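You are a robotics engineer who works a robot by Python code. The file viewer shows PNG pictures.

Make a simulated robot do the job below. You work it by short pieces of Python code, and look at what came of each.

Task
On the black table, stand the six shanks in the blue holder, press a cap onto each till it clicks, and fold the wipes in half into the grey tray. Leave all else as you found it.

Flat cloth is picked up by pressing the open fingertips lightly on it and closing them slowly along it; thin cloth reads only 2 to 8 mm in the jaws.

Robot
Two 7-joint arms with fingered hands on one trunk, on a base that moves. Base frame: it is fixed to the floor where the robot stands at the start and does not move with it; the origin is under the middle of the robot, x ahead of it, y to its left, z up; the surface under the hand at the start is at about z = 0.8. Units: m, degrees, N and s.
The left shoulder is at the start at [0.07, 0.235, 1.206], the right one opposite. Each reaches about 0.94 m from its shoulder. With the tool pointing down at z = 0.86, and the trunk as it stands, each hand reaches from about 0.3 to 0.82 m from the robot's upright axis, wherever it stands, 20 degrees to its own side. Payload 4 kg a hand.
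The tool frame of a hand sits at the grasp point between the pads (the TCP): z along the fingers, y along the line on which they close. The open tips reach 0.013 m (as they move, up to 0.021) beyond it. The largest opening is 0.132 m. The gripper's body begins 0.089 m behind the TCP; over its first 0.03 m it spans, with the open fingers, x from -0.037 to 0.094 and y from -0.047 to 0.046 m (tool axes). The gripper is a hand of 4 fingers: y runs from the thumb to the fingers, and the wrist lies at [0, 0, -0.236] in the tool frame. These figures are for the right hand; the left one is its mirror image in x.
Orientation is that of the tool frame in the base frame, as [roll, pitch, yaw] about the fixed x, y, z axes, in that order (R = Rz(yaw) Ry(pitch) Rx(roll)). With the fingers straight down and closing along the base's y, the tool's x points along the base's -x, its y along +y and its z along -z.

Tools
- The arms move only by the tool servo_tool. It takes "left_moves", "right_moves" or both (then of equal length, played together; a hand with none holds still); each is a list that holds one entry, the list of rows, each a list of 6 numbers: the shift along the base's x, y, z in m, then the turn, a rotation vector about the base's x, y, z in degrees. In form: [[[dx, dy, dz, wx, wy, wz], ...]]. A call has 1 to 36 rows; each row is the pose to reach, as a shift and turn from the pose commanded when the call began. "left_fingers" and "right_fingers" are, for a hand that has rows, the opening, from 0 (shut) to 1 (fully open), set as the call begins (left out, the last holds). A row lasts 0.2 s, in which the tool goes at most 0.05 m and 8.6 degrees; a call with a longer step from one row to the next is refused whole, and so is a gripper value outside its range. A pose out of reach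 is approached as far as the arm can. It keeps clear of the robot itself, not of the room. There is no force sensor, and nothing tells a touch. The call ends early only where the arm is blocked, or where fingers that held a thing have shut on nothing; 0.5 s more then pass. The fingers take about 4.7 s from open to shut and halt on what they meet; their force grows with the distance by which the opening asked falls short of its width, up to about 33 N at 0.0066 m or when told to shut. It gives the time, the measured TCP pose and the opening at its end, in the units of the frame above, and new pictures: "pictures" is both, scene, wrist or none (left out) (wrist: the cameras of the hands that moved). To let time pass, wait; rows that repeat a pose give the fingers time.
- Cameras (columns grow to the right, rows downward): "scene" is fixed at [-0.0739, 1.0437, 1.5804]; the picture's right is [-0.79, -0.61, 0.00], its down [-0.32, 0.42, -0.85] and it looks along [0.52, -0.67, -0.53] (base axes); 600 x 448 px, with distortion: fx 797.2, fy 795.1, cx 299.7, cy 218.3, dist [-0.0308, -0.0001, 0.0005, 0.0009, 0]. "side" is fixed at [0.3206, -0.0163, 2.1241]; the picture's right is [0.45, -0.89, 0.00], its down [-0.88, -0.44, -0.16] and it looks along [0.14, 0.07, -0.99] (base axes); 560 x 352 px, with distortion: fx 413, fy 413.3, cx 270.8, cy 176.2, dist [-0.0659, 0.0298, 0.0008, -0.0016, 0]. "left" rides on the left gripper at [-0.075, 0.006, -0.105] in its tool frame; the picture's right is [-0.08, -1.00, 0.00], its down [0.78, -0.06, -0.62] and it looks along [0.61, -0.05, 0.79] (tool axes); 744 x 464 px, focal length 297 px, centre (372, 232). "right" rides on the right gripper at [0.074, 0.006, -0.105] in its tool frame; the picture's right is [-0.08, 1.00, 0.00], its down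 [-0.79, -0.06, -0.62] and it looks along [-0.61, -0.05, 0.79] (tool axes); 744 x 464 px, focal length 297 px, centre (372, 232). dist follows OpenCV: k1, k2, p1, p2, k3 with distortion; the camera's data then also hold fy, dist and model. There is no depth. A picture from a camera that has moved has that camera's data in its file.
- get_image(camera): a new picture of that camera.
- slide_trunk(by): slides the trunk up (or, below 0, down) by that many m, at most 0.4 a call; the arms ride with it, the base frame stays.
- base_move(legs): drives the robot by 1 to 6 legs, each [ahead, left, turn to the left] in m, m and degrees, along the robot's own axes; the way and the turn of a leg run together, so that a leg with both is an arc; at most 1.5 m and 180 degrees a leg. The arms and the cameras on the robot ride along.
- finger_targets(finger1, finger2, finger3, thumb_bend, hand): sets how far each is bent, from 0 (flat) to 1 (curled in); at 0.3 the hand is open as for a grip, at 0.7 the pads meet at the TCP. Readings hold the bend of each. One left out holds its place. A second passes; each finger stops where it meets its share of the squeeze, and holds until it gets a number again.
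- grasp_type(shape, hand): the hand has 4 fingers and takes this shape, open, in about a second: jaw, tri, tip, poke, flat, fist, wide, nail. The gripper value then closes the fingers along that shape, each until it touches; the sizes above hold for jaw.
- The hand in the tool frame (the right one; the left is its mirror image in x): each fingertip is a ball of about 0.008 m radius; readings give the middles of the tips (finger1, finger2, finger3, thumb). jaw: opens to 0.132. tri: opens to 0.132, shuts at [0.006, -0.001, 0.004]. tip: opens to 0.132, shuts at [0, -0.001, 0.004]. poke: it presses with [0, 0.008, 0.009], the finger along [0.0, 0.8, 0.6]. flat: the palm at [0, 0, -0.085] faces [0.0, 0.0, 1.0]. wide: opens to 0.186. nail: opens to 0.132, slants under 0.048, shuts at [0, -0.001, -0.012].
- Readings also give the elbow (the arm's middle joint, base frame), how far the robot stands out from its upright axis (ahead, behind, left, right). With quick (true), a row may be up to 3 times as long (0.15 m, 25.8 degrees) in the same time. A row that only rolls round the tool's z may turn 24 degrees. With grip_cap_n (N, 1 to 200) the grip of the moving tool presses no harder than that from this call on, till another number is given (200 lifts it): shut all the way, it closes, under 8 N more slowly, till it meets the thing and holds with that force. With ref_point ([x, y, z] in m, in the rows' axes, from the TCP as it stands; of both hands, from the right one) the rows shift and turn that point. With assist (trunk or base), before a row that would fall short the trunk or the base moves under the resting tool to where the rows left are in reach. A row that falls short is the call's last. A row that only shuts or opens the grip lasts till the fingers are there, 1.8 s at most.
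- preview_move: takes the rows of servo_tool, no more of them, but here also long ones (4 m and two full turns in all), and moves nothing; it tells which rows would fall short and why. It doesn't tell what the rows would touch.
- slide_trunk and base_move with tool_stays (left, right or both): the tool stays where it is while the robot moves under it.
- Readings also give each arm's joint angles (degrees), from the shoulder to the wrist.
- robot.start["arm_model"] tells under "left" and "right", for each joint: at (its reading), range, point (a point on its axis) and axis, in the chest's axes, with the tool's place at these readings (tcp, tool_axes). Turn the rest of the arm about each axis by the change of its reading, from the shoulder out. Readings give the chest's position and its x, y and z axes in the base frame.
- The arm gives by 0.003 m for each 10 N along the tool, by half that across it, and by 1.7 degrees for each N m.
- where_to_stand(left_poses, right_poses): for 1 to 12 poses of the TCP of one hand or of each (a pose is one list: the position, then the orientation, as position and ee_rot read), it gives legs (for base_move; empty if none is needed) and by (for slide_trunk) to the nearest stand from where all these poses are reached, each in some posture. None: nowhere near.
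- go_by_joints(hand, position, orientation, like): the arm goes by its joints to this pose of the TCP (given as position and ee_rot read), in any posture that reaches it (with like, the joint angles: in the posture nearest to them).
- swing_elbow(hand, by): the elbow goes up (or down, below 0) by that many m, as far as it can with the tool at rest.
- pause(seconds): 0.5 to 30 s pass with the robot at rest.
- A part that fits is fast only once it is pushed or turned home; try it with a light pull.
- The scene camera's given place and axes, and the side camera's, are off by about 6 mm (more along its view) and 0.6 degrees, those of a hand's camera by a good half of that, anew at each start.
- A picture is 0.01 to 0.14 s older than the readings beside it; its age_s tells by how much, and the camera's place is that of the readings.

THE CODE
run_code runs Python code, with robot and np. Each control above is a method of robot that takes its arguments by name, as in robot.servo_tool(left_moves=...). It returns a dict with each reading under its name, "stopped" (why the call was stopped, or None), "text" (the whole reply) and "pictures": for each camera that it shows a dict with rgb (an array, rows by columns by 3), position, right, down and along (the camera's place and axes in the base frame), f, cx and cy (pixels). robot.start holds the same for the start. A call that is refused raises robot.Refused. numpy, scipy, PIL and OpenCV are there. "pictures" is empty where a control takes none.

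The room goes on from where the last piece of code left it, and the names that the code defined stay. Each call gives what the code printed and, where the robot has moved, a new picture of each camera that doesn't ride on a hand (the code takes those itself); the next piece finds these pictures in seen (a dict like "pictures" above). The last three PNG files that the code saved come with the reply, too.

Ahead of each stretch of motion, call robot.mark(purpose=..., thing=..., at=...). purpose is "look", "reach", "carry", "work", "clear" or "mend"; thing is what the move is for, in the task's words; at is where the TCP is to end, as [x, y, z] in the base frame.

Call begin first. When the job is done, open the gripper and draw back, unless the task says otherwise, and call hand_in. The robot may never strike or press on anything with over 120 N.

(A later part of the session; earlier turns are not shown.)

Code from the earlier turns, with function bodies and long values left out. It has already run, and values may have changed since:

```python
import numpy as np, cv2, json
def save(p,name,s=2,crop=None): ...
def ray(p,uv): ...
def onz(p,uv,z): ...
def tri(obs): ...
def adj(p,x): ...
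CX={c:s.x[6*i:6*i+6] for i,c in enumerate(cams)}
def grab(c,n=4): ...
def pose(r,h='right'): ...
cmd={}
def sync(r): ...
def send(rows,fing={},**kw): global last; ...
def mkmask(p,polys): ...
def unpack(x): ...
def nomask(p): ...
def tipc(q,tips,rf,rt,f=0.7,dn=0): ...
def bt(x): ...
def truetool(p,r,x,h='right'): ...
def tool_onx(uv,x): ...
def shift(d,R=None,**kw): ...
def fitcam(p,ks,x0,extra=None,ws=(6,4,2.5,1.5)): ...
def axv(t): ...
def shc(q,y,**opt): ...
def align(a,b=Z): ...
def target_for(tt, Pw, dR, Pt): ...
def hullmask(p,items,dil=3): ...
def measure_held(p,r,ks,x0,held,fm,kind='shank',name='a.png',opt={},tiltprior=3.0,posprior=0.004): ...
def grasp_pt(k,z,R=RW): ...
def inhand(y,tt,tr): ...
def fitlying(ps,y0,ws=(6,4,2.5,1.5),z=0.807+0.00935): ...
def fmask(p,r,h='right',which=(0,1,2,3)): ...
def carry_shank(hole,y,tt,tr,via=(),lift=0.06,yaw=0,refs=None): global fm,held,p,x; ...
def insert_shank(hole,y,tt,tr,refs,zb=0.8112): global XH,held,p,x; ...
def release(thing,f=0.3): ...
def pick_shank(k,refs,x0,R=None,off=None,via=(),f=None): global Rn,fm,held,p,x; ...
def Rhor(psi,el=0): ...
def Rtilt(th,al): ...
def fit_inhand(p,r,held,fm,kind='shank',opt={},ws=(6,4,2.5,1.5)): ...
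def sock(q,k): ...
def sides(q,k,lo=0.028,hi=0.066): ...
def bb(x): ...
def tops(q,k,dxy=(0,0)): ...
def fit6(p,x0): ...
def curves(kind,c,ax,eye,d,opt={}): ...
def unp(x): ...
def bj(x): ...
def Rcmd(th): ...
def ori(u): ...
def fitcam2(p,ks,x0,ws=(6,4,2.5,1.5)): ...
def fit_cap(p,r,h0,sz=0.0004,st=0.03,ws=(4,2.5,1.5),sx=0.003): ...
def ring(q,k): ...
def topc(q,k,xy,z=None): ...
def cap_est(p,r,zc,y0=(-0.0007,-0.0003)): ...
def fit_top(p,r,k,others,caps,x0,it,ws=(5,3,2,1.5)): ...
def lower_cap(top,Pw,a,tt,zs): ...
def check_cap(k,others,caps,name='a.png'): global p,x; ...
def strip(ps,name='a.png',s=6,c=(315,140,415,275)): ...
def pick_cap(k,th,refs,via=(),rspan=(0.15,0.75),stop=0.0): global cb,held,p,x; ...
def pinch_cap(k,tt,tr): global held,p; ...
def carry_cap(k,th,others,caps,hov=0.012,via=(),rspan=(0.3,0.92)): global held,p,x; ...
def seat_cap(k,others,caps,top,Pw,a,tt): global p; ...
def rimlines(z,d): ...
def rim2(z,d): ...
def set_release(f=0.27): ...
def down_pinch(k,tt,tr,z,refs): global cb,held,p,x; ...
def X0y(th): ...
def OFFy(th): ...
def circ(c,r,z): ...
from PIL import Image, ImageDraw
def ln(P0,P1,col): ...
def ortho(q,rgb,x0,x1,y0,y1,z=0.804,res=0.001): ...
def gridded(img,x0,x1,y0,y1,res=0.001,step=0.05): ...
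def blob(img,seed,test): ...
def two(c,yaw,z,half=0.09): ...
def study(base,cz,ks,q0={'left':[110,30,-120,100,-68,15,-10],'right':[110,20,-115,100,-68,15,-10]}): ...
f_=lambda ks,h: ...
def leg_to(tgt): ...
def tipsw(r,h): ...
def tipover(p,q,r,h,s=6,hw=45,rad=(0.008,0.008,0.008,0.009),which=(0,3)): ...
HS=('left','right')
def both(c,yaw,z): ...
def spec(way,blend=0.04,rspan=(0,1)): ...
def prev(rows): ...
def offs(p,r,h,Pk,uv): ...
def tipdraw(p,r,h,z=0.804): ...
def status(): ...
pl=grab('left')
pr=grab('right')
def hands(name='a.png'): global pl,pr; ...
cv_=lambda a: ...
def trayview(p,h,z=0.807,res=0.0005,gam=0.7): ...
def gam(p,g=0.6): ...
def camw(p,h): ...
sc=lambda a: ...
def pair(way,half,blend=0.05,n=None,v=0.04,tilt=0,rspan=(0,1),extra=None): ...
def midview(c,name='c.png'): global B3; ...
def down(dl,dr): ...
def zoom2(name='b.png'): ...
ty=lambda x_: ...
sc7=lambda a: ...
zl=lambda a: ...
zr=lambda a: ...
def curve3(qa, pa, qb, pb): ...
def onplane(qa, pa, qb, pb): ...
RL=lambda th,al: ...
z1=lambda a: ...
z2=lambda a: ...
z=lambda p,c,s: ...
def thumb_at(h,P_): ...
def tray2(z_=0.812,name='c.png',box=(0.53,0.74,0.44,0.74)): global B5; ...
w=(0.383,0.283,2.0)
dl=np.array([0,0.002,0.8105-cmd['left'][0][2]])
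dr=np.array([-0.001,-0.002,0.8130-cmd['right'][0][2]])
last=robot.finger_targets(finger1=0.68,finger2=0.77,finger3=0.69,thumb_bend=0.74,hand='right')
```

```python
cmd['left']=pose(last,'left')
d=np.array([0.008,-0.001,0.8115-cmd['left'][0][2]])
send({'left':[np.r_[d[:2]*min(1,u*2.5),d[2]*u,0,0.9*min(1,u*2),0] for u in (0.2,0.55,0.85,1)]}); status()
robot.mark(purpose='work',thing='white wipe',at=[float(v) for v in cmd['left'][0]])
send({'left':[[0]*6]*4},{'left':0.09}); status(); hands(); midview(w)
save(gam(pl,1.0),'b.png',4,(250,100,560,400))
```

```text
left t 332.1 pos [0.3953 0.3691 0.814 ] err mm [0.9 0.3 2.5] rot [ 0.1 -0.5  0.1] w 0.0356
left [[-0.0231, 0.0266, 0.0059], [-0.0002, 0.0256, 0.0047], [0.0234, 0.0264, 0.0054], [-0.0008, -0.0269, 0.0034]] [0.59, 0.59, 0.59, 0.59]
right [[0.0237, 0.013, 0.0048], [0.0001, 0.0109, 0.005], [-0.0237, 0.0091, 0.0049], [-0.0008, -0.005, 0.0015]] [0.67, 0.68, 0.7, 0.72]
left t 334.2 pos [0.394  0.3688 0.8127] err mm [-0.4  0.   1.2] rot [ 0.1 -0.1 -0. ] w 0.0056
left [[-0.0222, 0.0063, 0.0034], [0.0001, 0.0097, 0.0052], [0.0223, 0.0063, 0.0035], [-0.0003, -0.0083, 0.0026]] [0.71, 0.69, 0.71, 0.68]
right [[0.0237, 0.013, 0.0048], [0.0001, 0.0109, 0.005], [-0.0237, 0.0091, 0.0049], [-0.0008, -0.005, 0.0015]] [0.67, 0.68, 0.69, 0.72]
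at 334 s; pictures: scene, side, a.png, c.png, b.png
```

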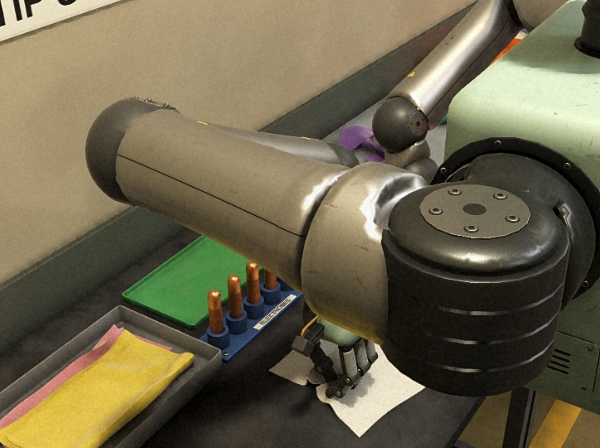

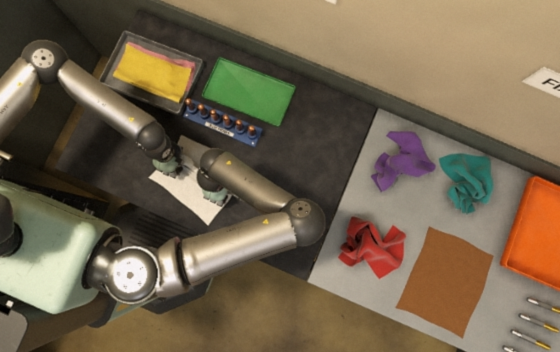

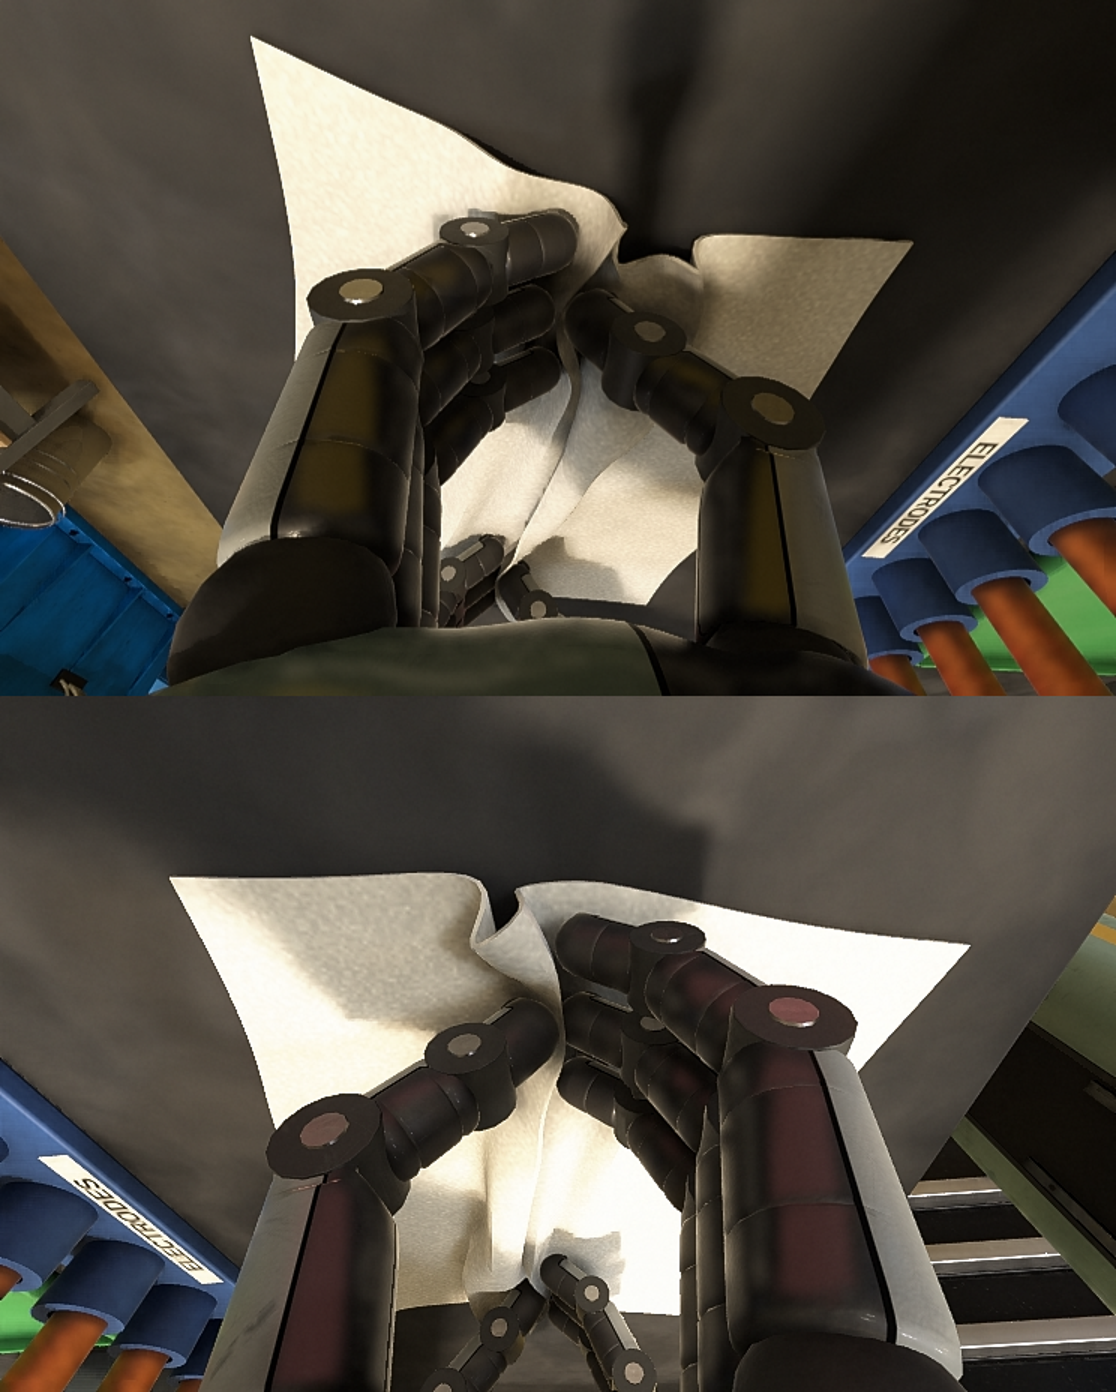

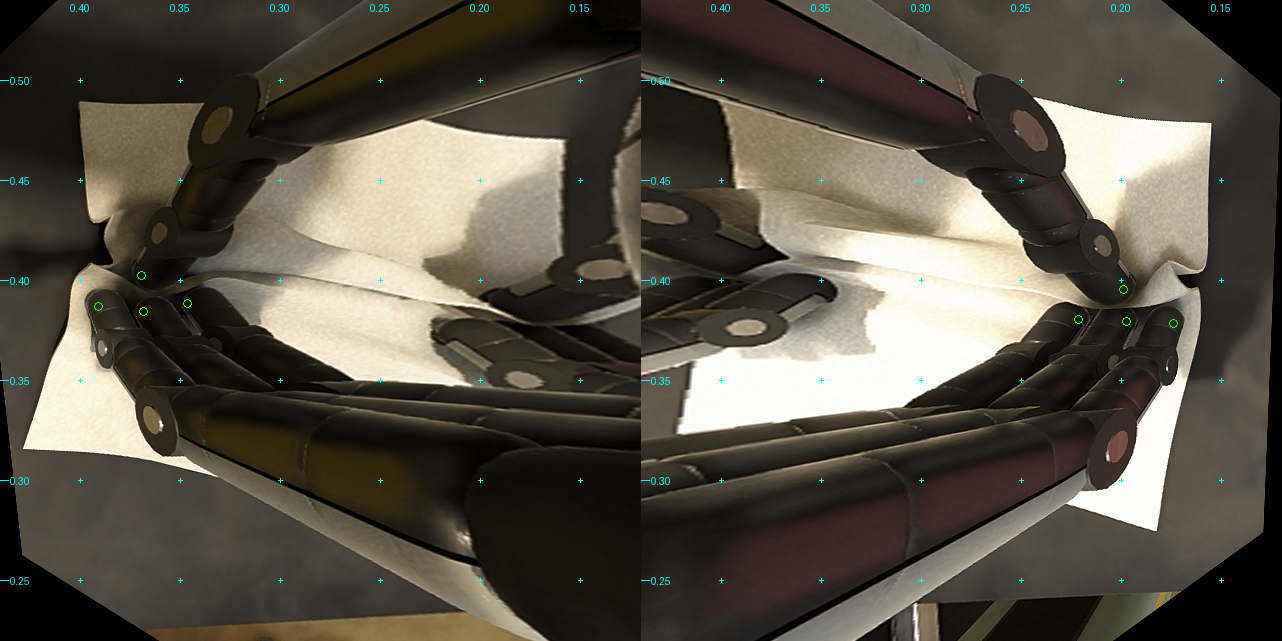

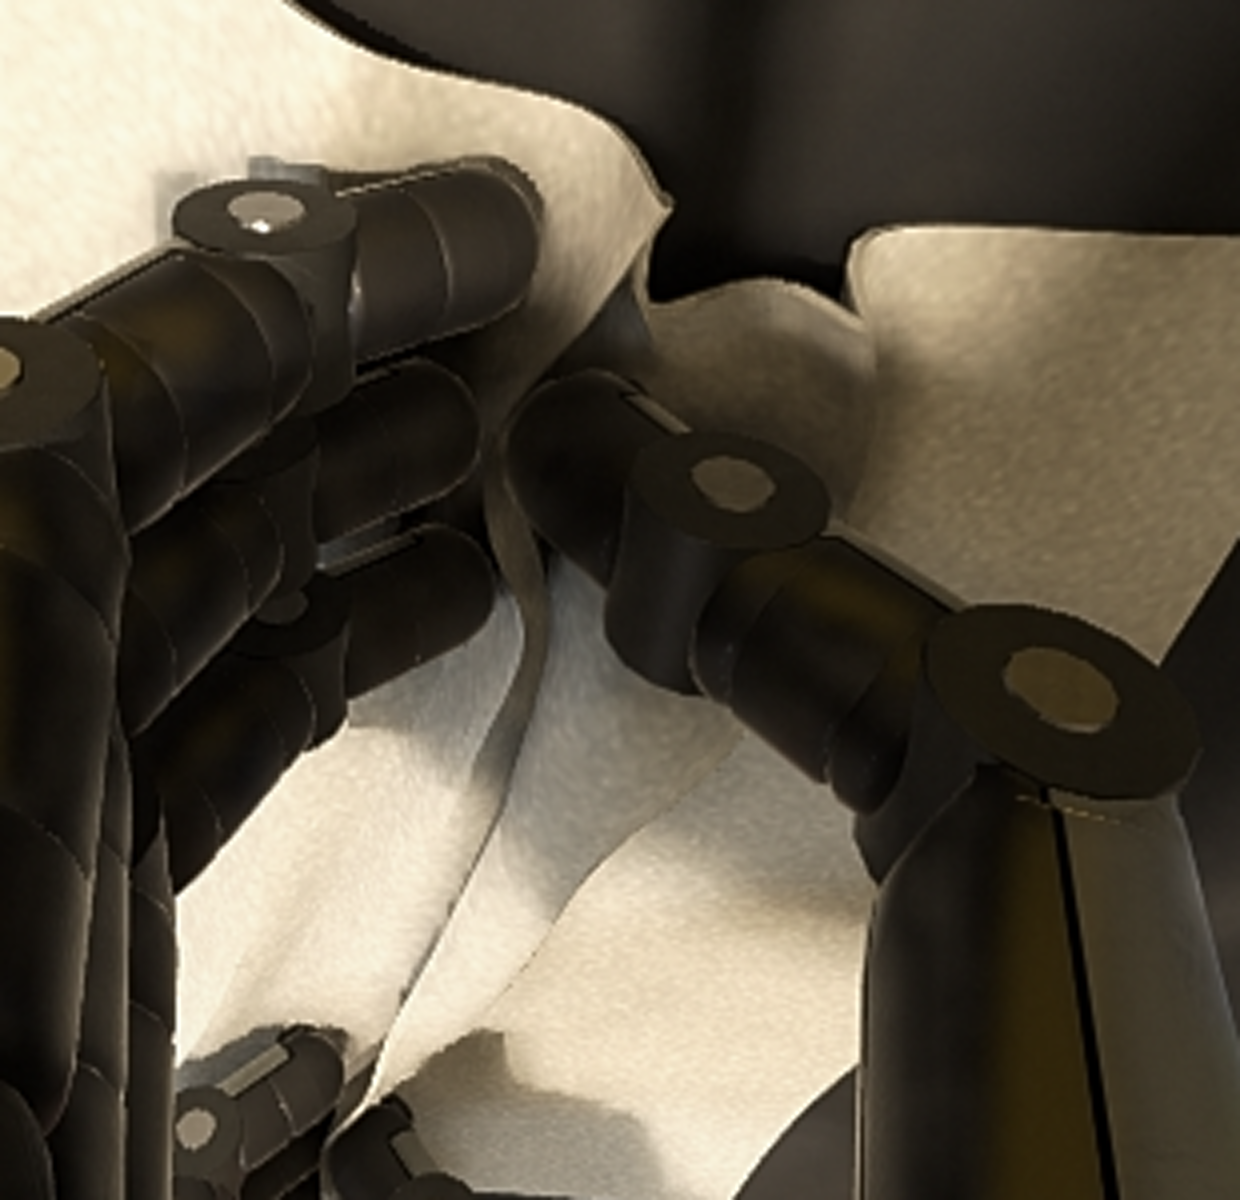

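```python
last=robot.finger_targets(finger1=0.70,finger2=0.77,finger3=0.70,thumb_bend=0.74,hand='left'); status()
sync(last)
OFF={'left':np.array([-0.002,0.002,-0.005]),'right':np.array([0.004,0.0025,-0.001])}
Lp=cmd['left'][0]-OFF['left']; Rp=cmd['right'][0]-OFF['right']; HP=np.linalg.norm((Lp-Rp)[:2])/2-0.001; m=(Lp+Rp)/2; y0=np.degrees(np.arctan2(-(Lp-Rp)[0],(Lp-Rp)[1])); print(HP,m,y0)
rows=pair([(m[0]+0.003,m[1]+0.005,0.90,y0),(0.42,0.335,0.955,2)],HP,blend=0.04,v=0.028)
r_=prev(rows); assert 'every row is in reach' in r_['text']
robot.mark(purpose='work',thing='white wipe',at=[0.427,0.253,0.955])
send(rows); status(); hands()
```

```text
left [[-0.023, 0.0076, 0.0038], [0.0001, 0.0088, 0.0042], [0.0229, 0.007, 0.0044], [0.0001, -0.008, 0.0016]] [0.71, 0.7, 0.71, 0.69]
right [[0.0237, 0.013, 0.0048], [0.0001, 0.0109, 0.005], [-0.0237, 0.0091, 0.0049], [-0.0008, -0.005, 0.0015]] [0.67, 0.68, 0.69, 0.72]
0.08486372924582301 [0.3916 0.2811 0.8175] -3.538872555735707
every row is in reach
left fingertips at the last pose, as now bent (base frame): [[0.407, 0.444, 0.944], [0.406, 0.421, 0.944], [0.409, 0.398, 0.943], [0.423, 0.422, 0.946]]
right fingertips at the last pose, as now bent (base frame): [[0.415, 0.229, 0.947], [0.416, 0.252, 0.947], [0.417, 0.275, 0.947], [0.432, 0.252, 0.951]]
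left t 337.3 pos [0.4151 0.4216 0.9484] err mm [ 0.1 -0.2 -1.6] rot [-0.1  0.3 -0. ] w 0.0134
right t 337.3 pos [0.4274 0.2522 0.9522] err mm [ 0.4 -0.5 -1.8] rot [ 0.1 -0.2  0.1] w 0.0143
left [[-0.0228, 0.0082, 0.0048], [-0.0008, 0.0093, 0.003], [0.0228, 0.0079, 0.005], [0.0001, -0.008, 0.0016]] [0.7, 0.7, 0.7, 0.69]
right [[0.0233, 0.012, 0.0046], [0.0001, 0.0109, 0.005], [-0.0237, 0.0091, 0.0049], [-0.0002, -0.0066, 0.0015]] [0.68, 0.69, 0.69, 0.71]
at 337 s; pictures: scene, side, a.png
```

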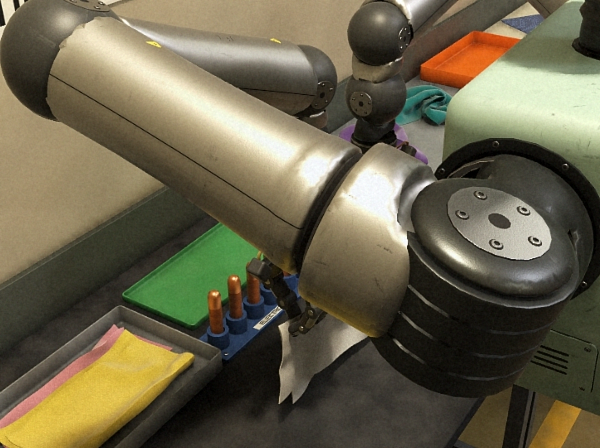

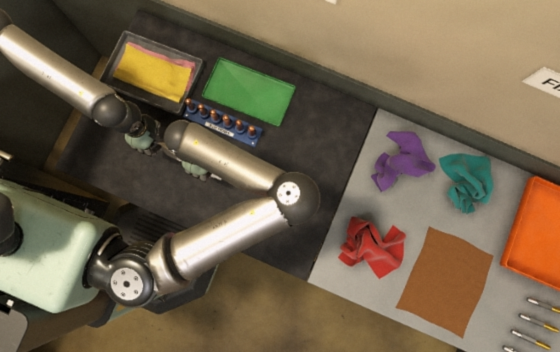

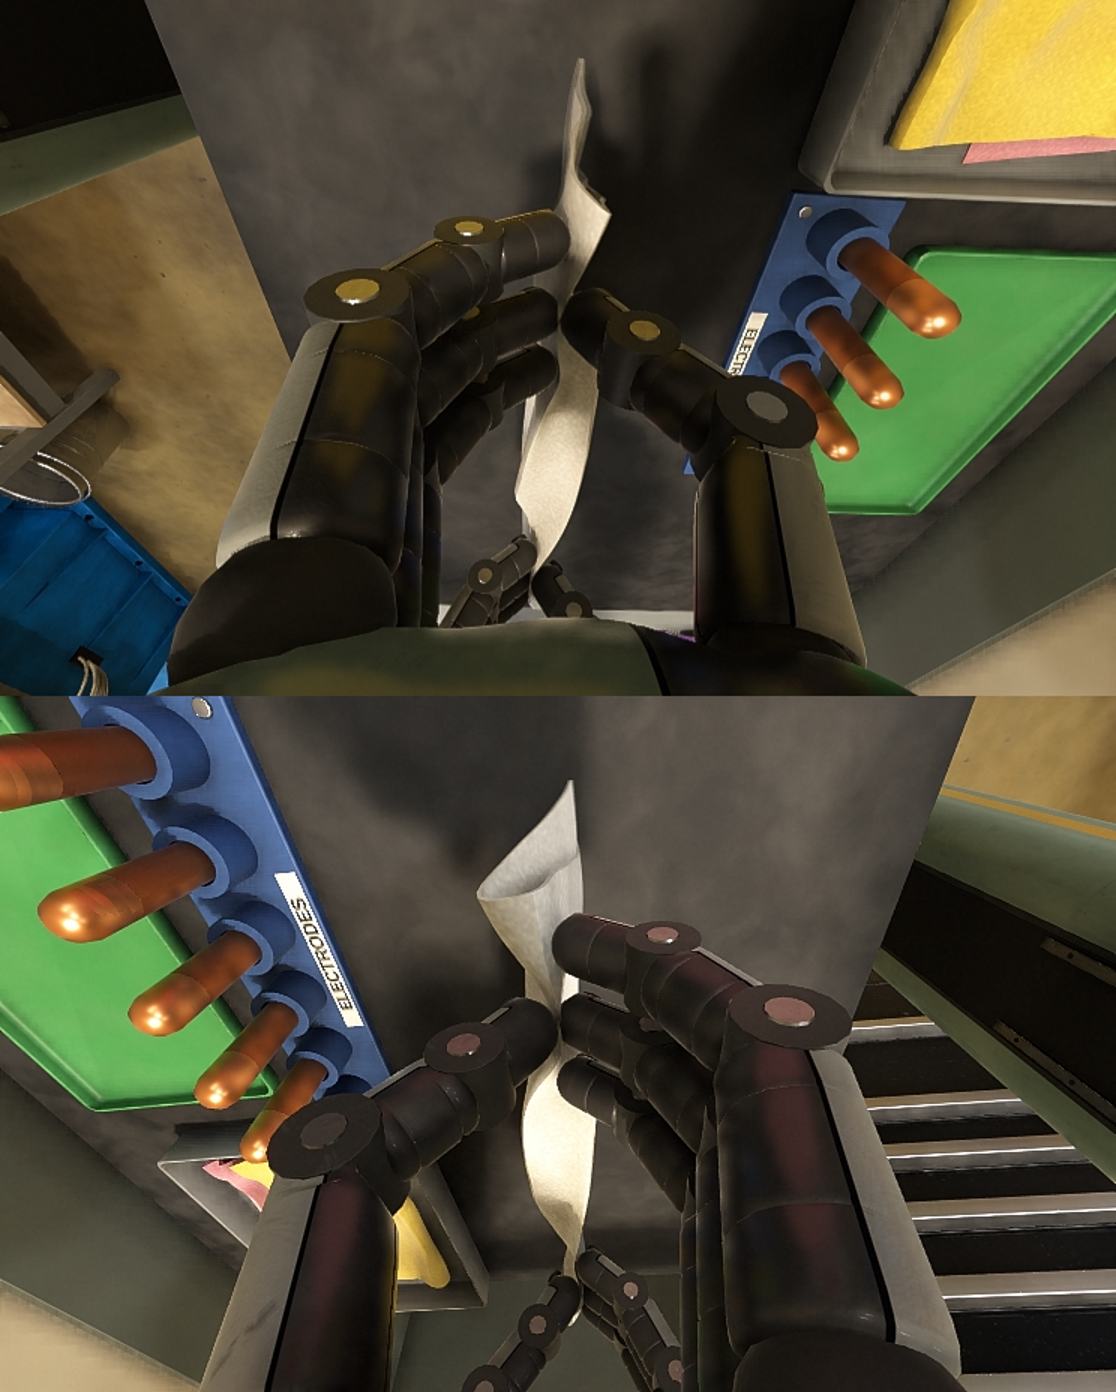

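```python
sync(last); hands('c.png'); ps=grab('scene'); save(gam(ps,0.9),'a.png',9,(255,300,385,420))
Image.fromarray(np.hstack([z(pl,(340,25,440,200),6),z(pr,(300,45,420,220),6)])).save('b.png')
```

```text
at 338 s; pictures: c.png, a.png, b.png
```

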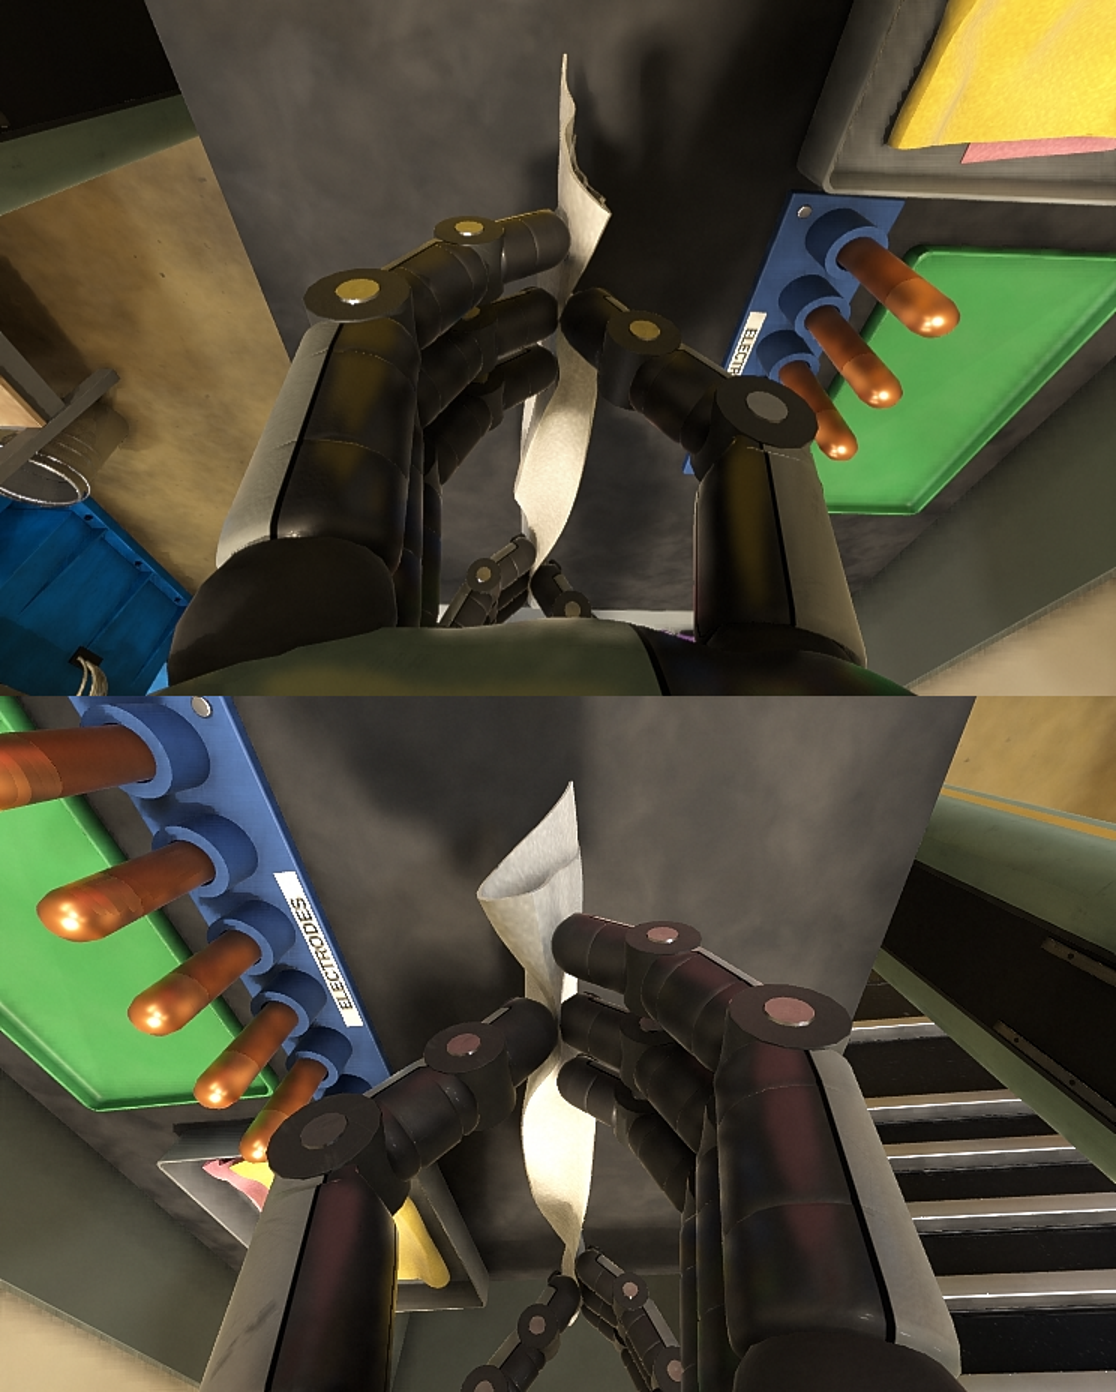

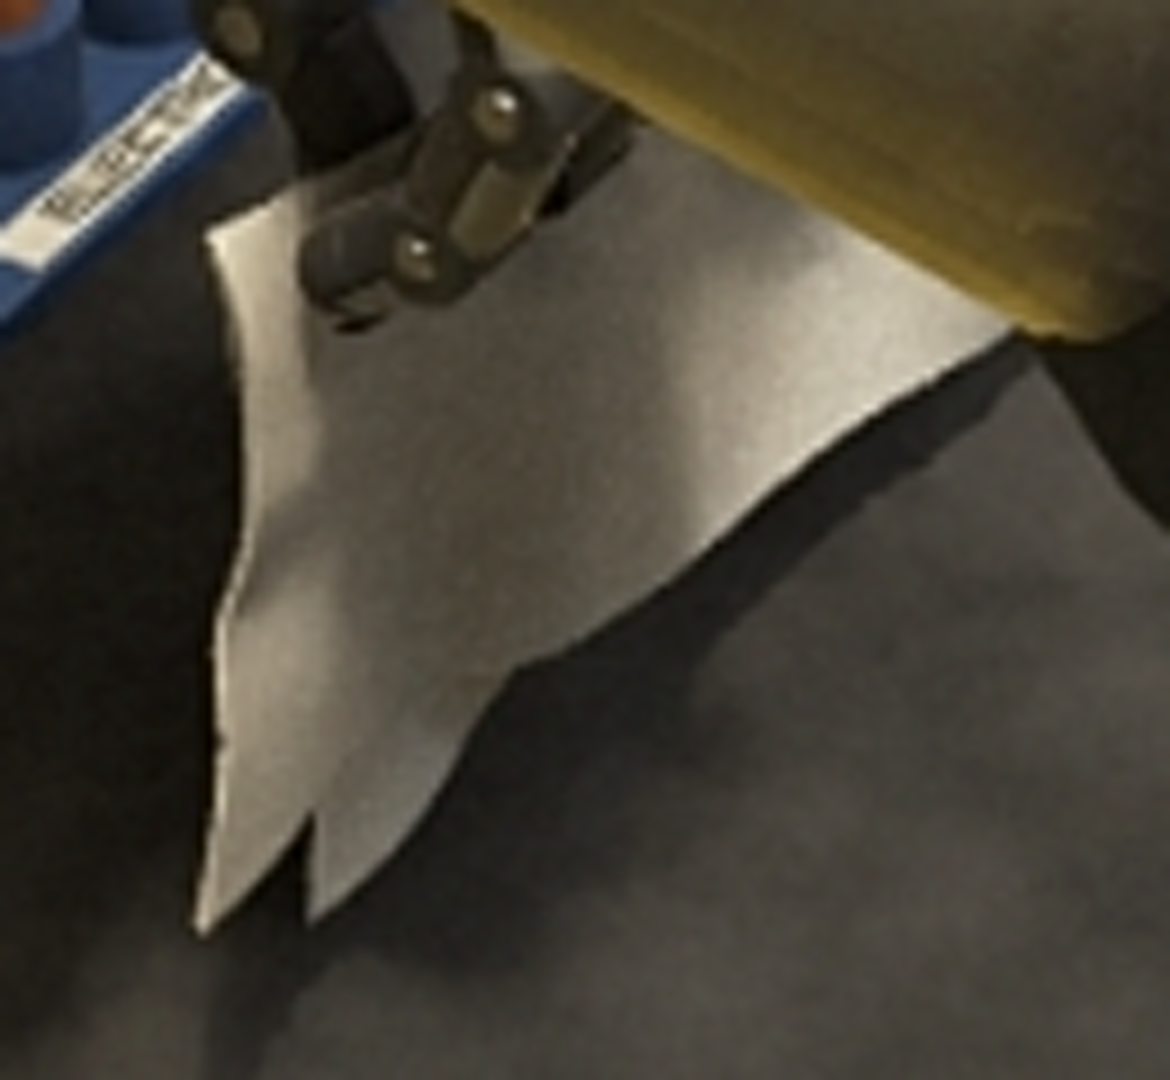

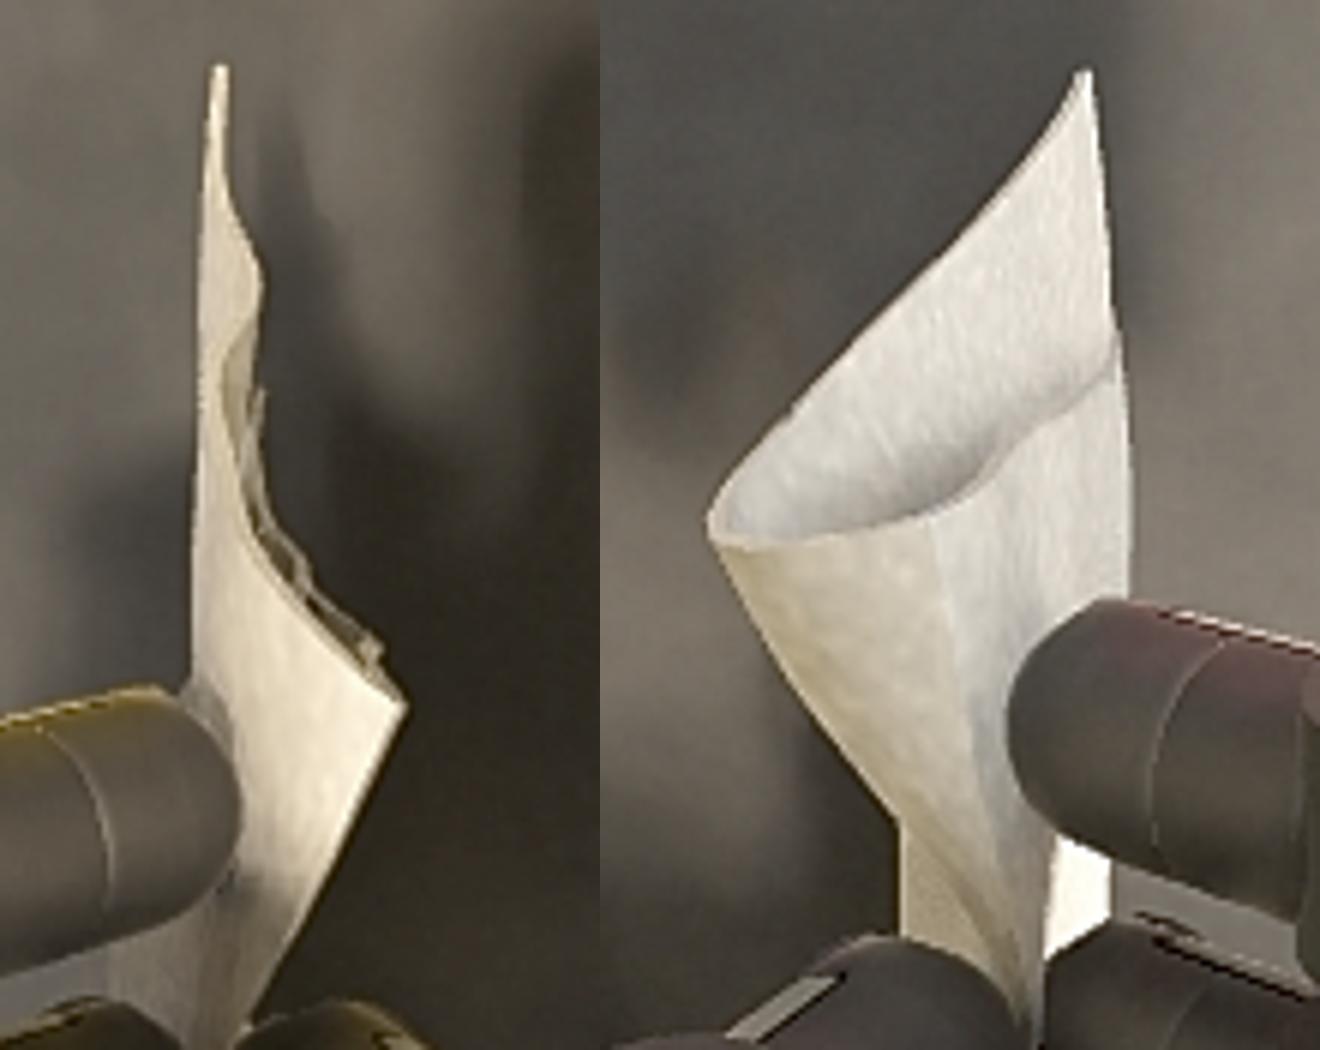

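```python
qL,qR,qS=camw(pl,'left'),camw(pr,'right'),adj(ps,CX['scene'])
s9=lambda a:(np.array(a,float)+0.5)/9-0.5+[255,300]
l6=lambda a:(np.array(a,float)+0.5)/6-0.5+[340,25]; r6=lambda a:(np.array(a,float)-[600,0]+0.5)/6-0.5+[300,45]
print('A',tri([(qS,s9((200,938))),(qL,l6((220,65)))]))
print('B',tri([(qS,s9((310,928))),(qL,l6((260,388)))]))
print('crease end L',tri([(qS,s9((205,238))),(qL,l6((408,705)))]))
for nm,u in (('D',(1085,68)),('C',(1113,325))): print(nm,[onz(qR,r6(u),z_).round(3) for z_ in (0.83,0.85,0.87)])
for h in HS: print(h,(tipsw(last,h)-OFF[h])[[1,3]].mean(0).round(4))
print('near edge'); 
pL=(tipsw(last,'left')-OFF['left'])[[1,3]].mean(0); pR=(tipsw(last,'right')-OFF['right'])[[1,3]].mean(0)
n=np.cross(pL-pR,[0,0,1]); n/=np.linalg.norm(n)
for u in ((200,938),(310,810),(515,672),(700,560),(850,435),(1010,330),(310,928),(430,800)):
    o,v=ray(qS,s9(u)); print(u,(o+v*((pL-o)@n)/(v@n)).round(3))
```

```text
A (array([0.4119, 0.4771, 0.8466]), [0.0001, 0.0001])
B (array([0.4215, 0.4409, 0.8145]), [0.0001, 0.0001])
crease end L (array([0.4262, 0.4537, 0.9511]), [0.0005, 0.0005])
D [array([0.414, 0.205, 0.83 ]), array([0.414, 0.203, 0.85 ]), array([0.415, 0.2  , 0.87 ])]
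C [array([0.411, 0.231, 0.83 ]), array([0.412, 0.226, 0.85 ]), array([0.412, 0.221, 0.87 ])]
left [0.4164 0.4199 0.9511]
right [0.4213 0.2497 0.9499]
near edge
(200, 938) [0.415 0.474 0.842]
(310, 810) [0.416 0.447 0.846]
(515, 672) [0.417 0.396 0.835]
(700, 560) [0.419 0.346 0.821]
(850, 435) [0.42  0.303 0.816]
(1010, 330) [0.421 0.254 0.804]
(310, 928) [0.416 0.448 0.824]
(430, 800) [0.416 0.418 0.826]
at 338 s; pictures: none, as the robot has not moved
```

```python
Lp=cmd['left'][0]-OFF['left']; Rp=cmd['right'][0]-OFF['right']; HP=np.linalg.norm((Lp-Rp)[:2])/2; print(HP)
rows=pair([(0.45,0.43,0.968,3),(0.488,0.53,0.965,3),(0.483,0.535,0.937,3),(0.452,0.533,0.912,3),(0.41,0.531,0.872,3),(0.364,0.529,0.824,3)],HP,blend=[0.05,0.025,0.012,0.02,0.02],v=0.022)
print(len(rows['left'])); r_=prev(rows); assert 'every row is in reach' in r_['text']
robot.mark(purpose='mend',thing='white wipe',at=[0.372,0.447,0.823])
send(rows); status(); hands(); tray2(0.805,box=(0.32,0.53,0.38,0.68))
```

```text
0.08500838193966521
23
every row is in reach
left fingertips at the last pose, as now bent (base frame): [[0.348, 0.638, 0.814], [0.349, 0.615, 0.816], [0.351, 0.592, 0.814], [0.367, 0.616, 0.817]]
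right fingertips at the last pose, as now bent (base frame): [[0.361, 0.423, 0.818], [0.361, 0.446, 0.818], [0.362, 0.469, 0.817], [0.378, 0.447, 0.822]]
left t 343.7 pos [0.3574 0.616  0.8196] err mm [-0.2  0.1  0.6] rot [-0.1 -0.1  0.1] w 0.0137
right t 343.7 pos [0.3725 0.4459 0.8225] err mm [ 0.1 -0.7 -0.5] rot [-0.1 -0.2 -0.4] w 0.0143
left [[-0.0228, 0.0082, 0.0048], [-0.0004, 0.0078, 0.0036], [0.0228, 0.0079, 0.005], [0.0001, -0.0093, 0.0012]] [0.7, 0.71, 0.7, 0.69]
right [[0.0233, 0.012, 0.0046], [0.0, 0.0099, 0.0037], [-0.0237, 0.0091, 0.0049], [0.001, -0.0055, 0.0021]] [0.68, 0.69, 0.69, 0.71]
at 344 s; pictures: scene, side, a.png, c.png
```

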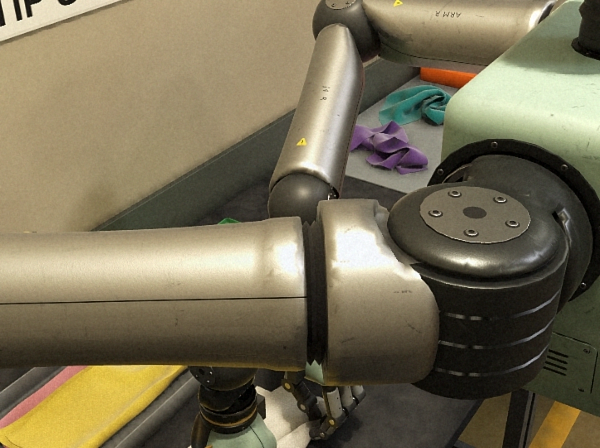

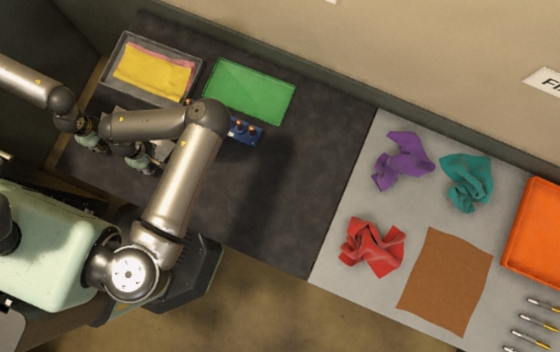

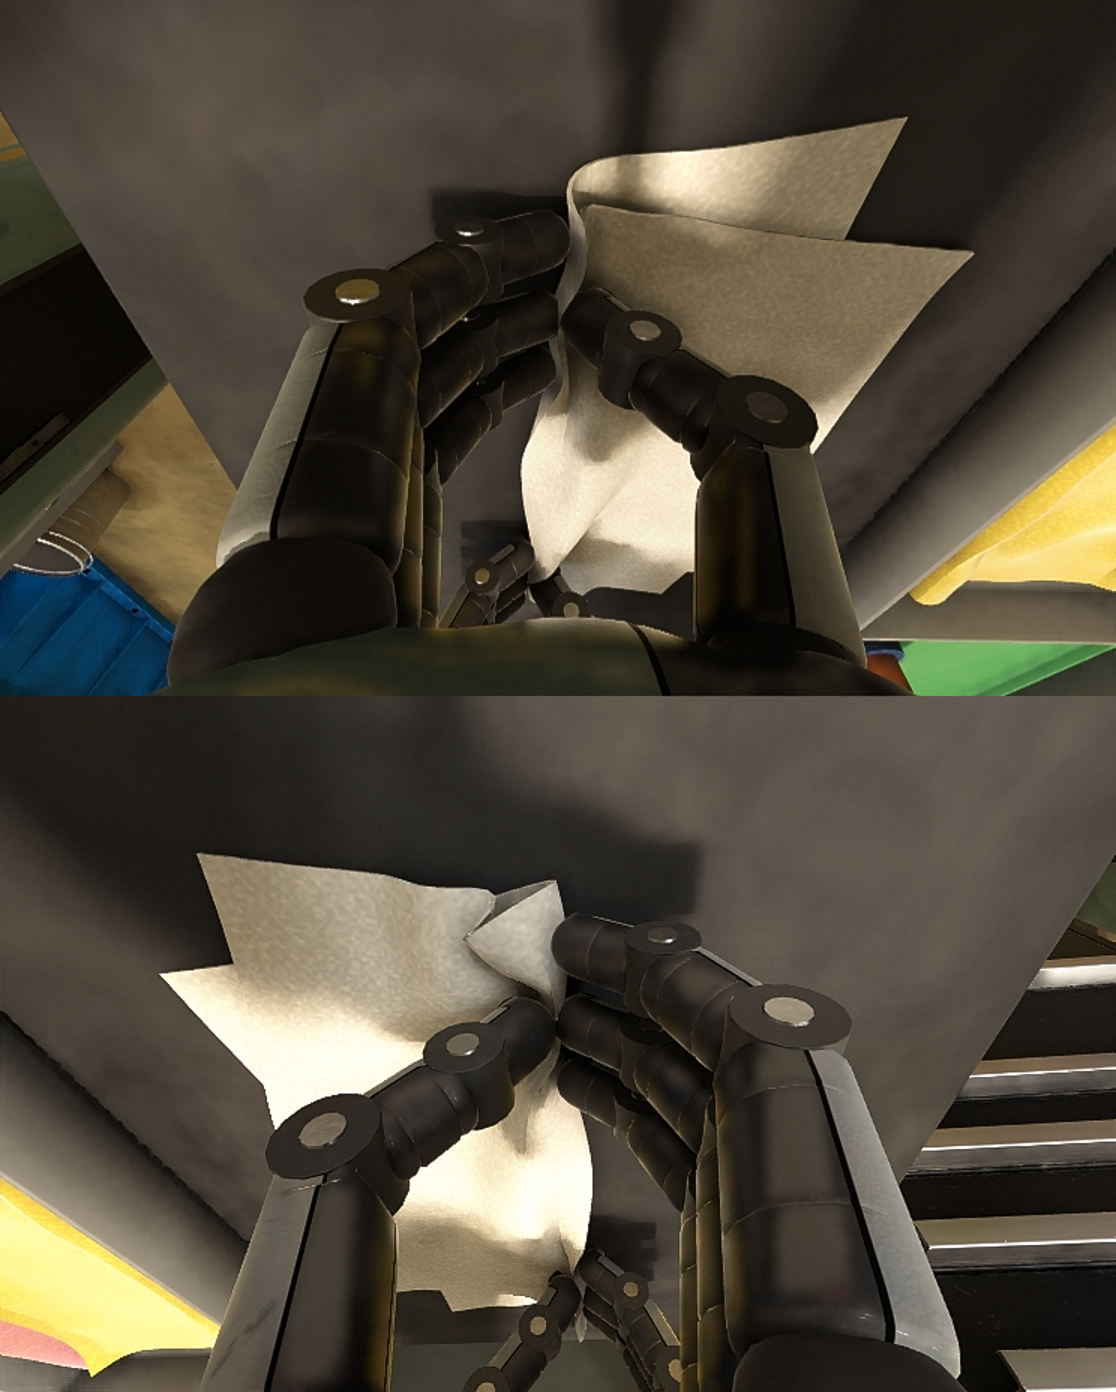

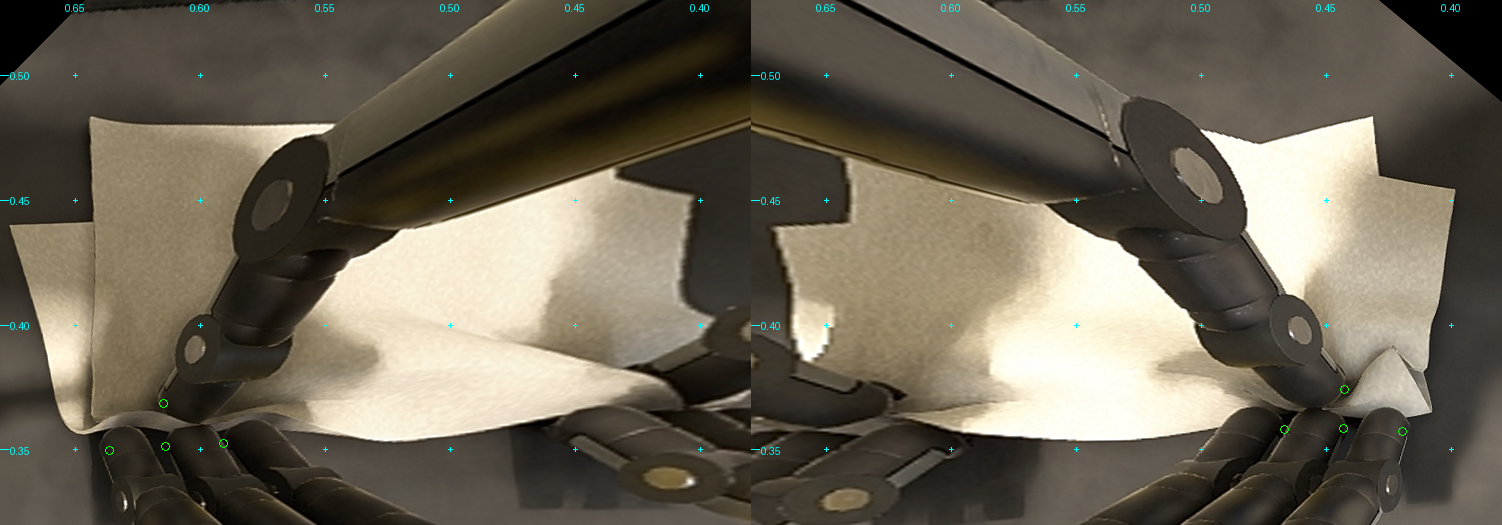

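```python
import inspect
print(cmd); print(HS, HP, OFF)
hands()
tray2(0.808,'t.png',box=(0.26,0.56,0.36,0.72))
```

```text
{'left': (array([0.3576, 0.6159, 0.819 ]), Rotation.from_matrix(array([[ 0.0523, -0.9986, -0.    ],
                            [-0.9986, -0.0523, -0.    ],
                            [-0.    ,  0.    , -1.    ]]))), 'right': (array([0.3724, 0.4466, 0.823 ]), Rotation.from_matrix(array([[ 0.0523, -0.9986, -0.    ],
                            [-0.9986, -0.0523, -0.    ],
                            [-0.    ,  0.    , -1.    ]])))}
('left', 'right') 0.08500838193966521 {'left': array([-0.002,  0.002, -0.005]), 'right': array([ 0.004 ,  0.0025, -0.001 ])}
at 344 s; pictures: a.png, t.png
```

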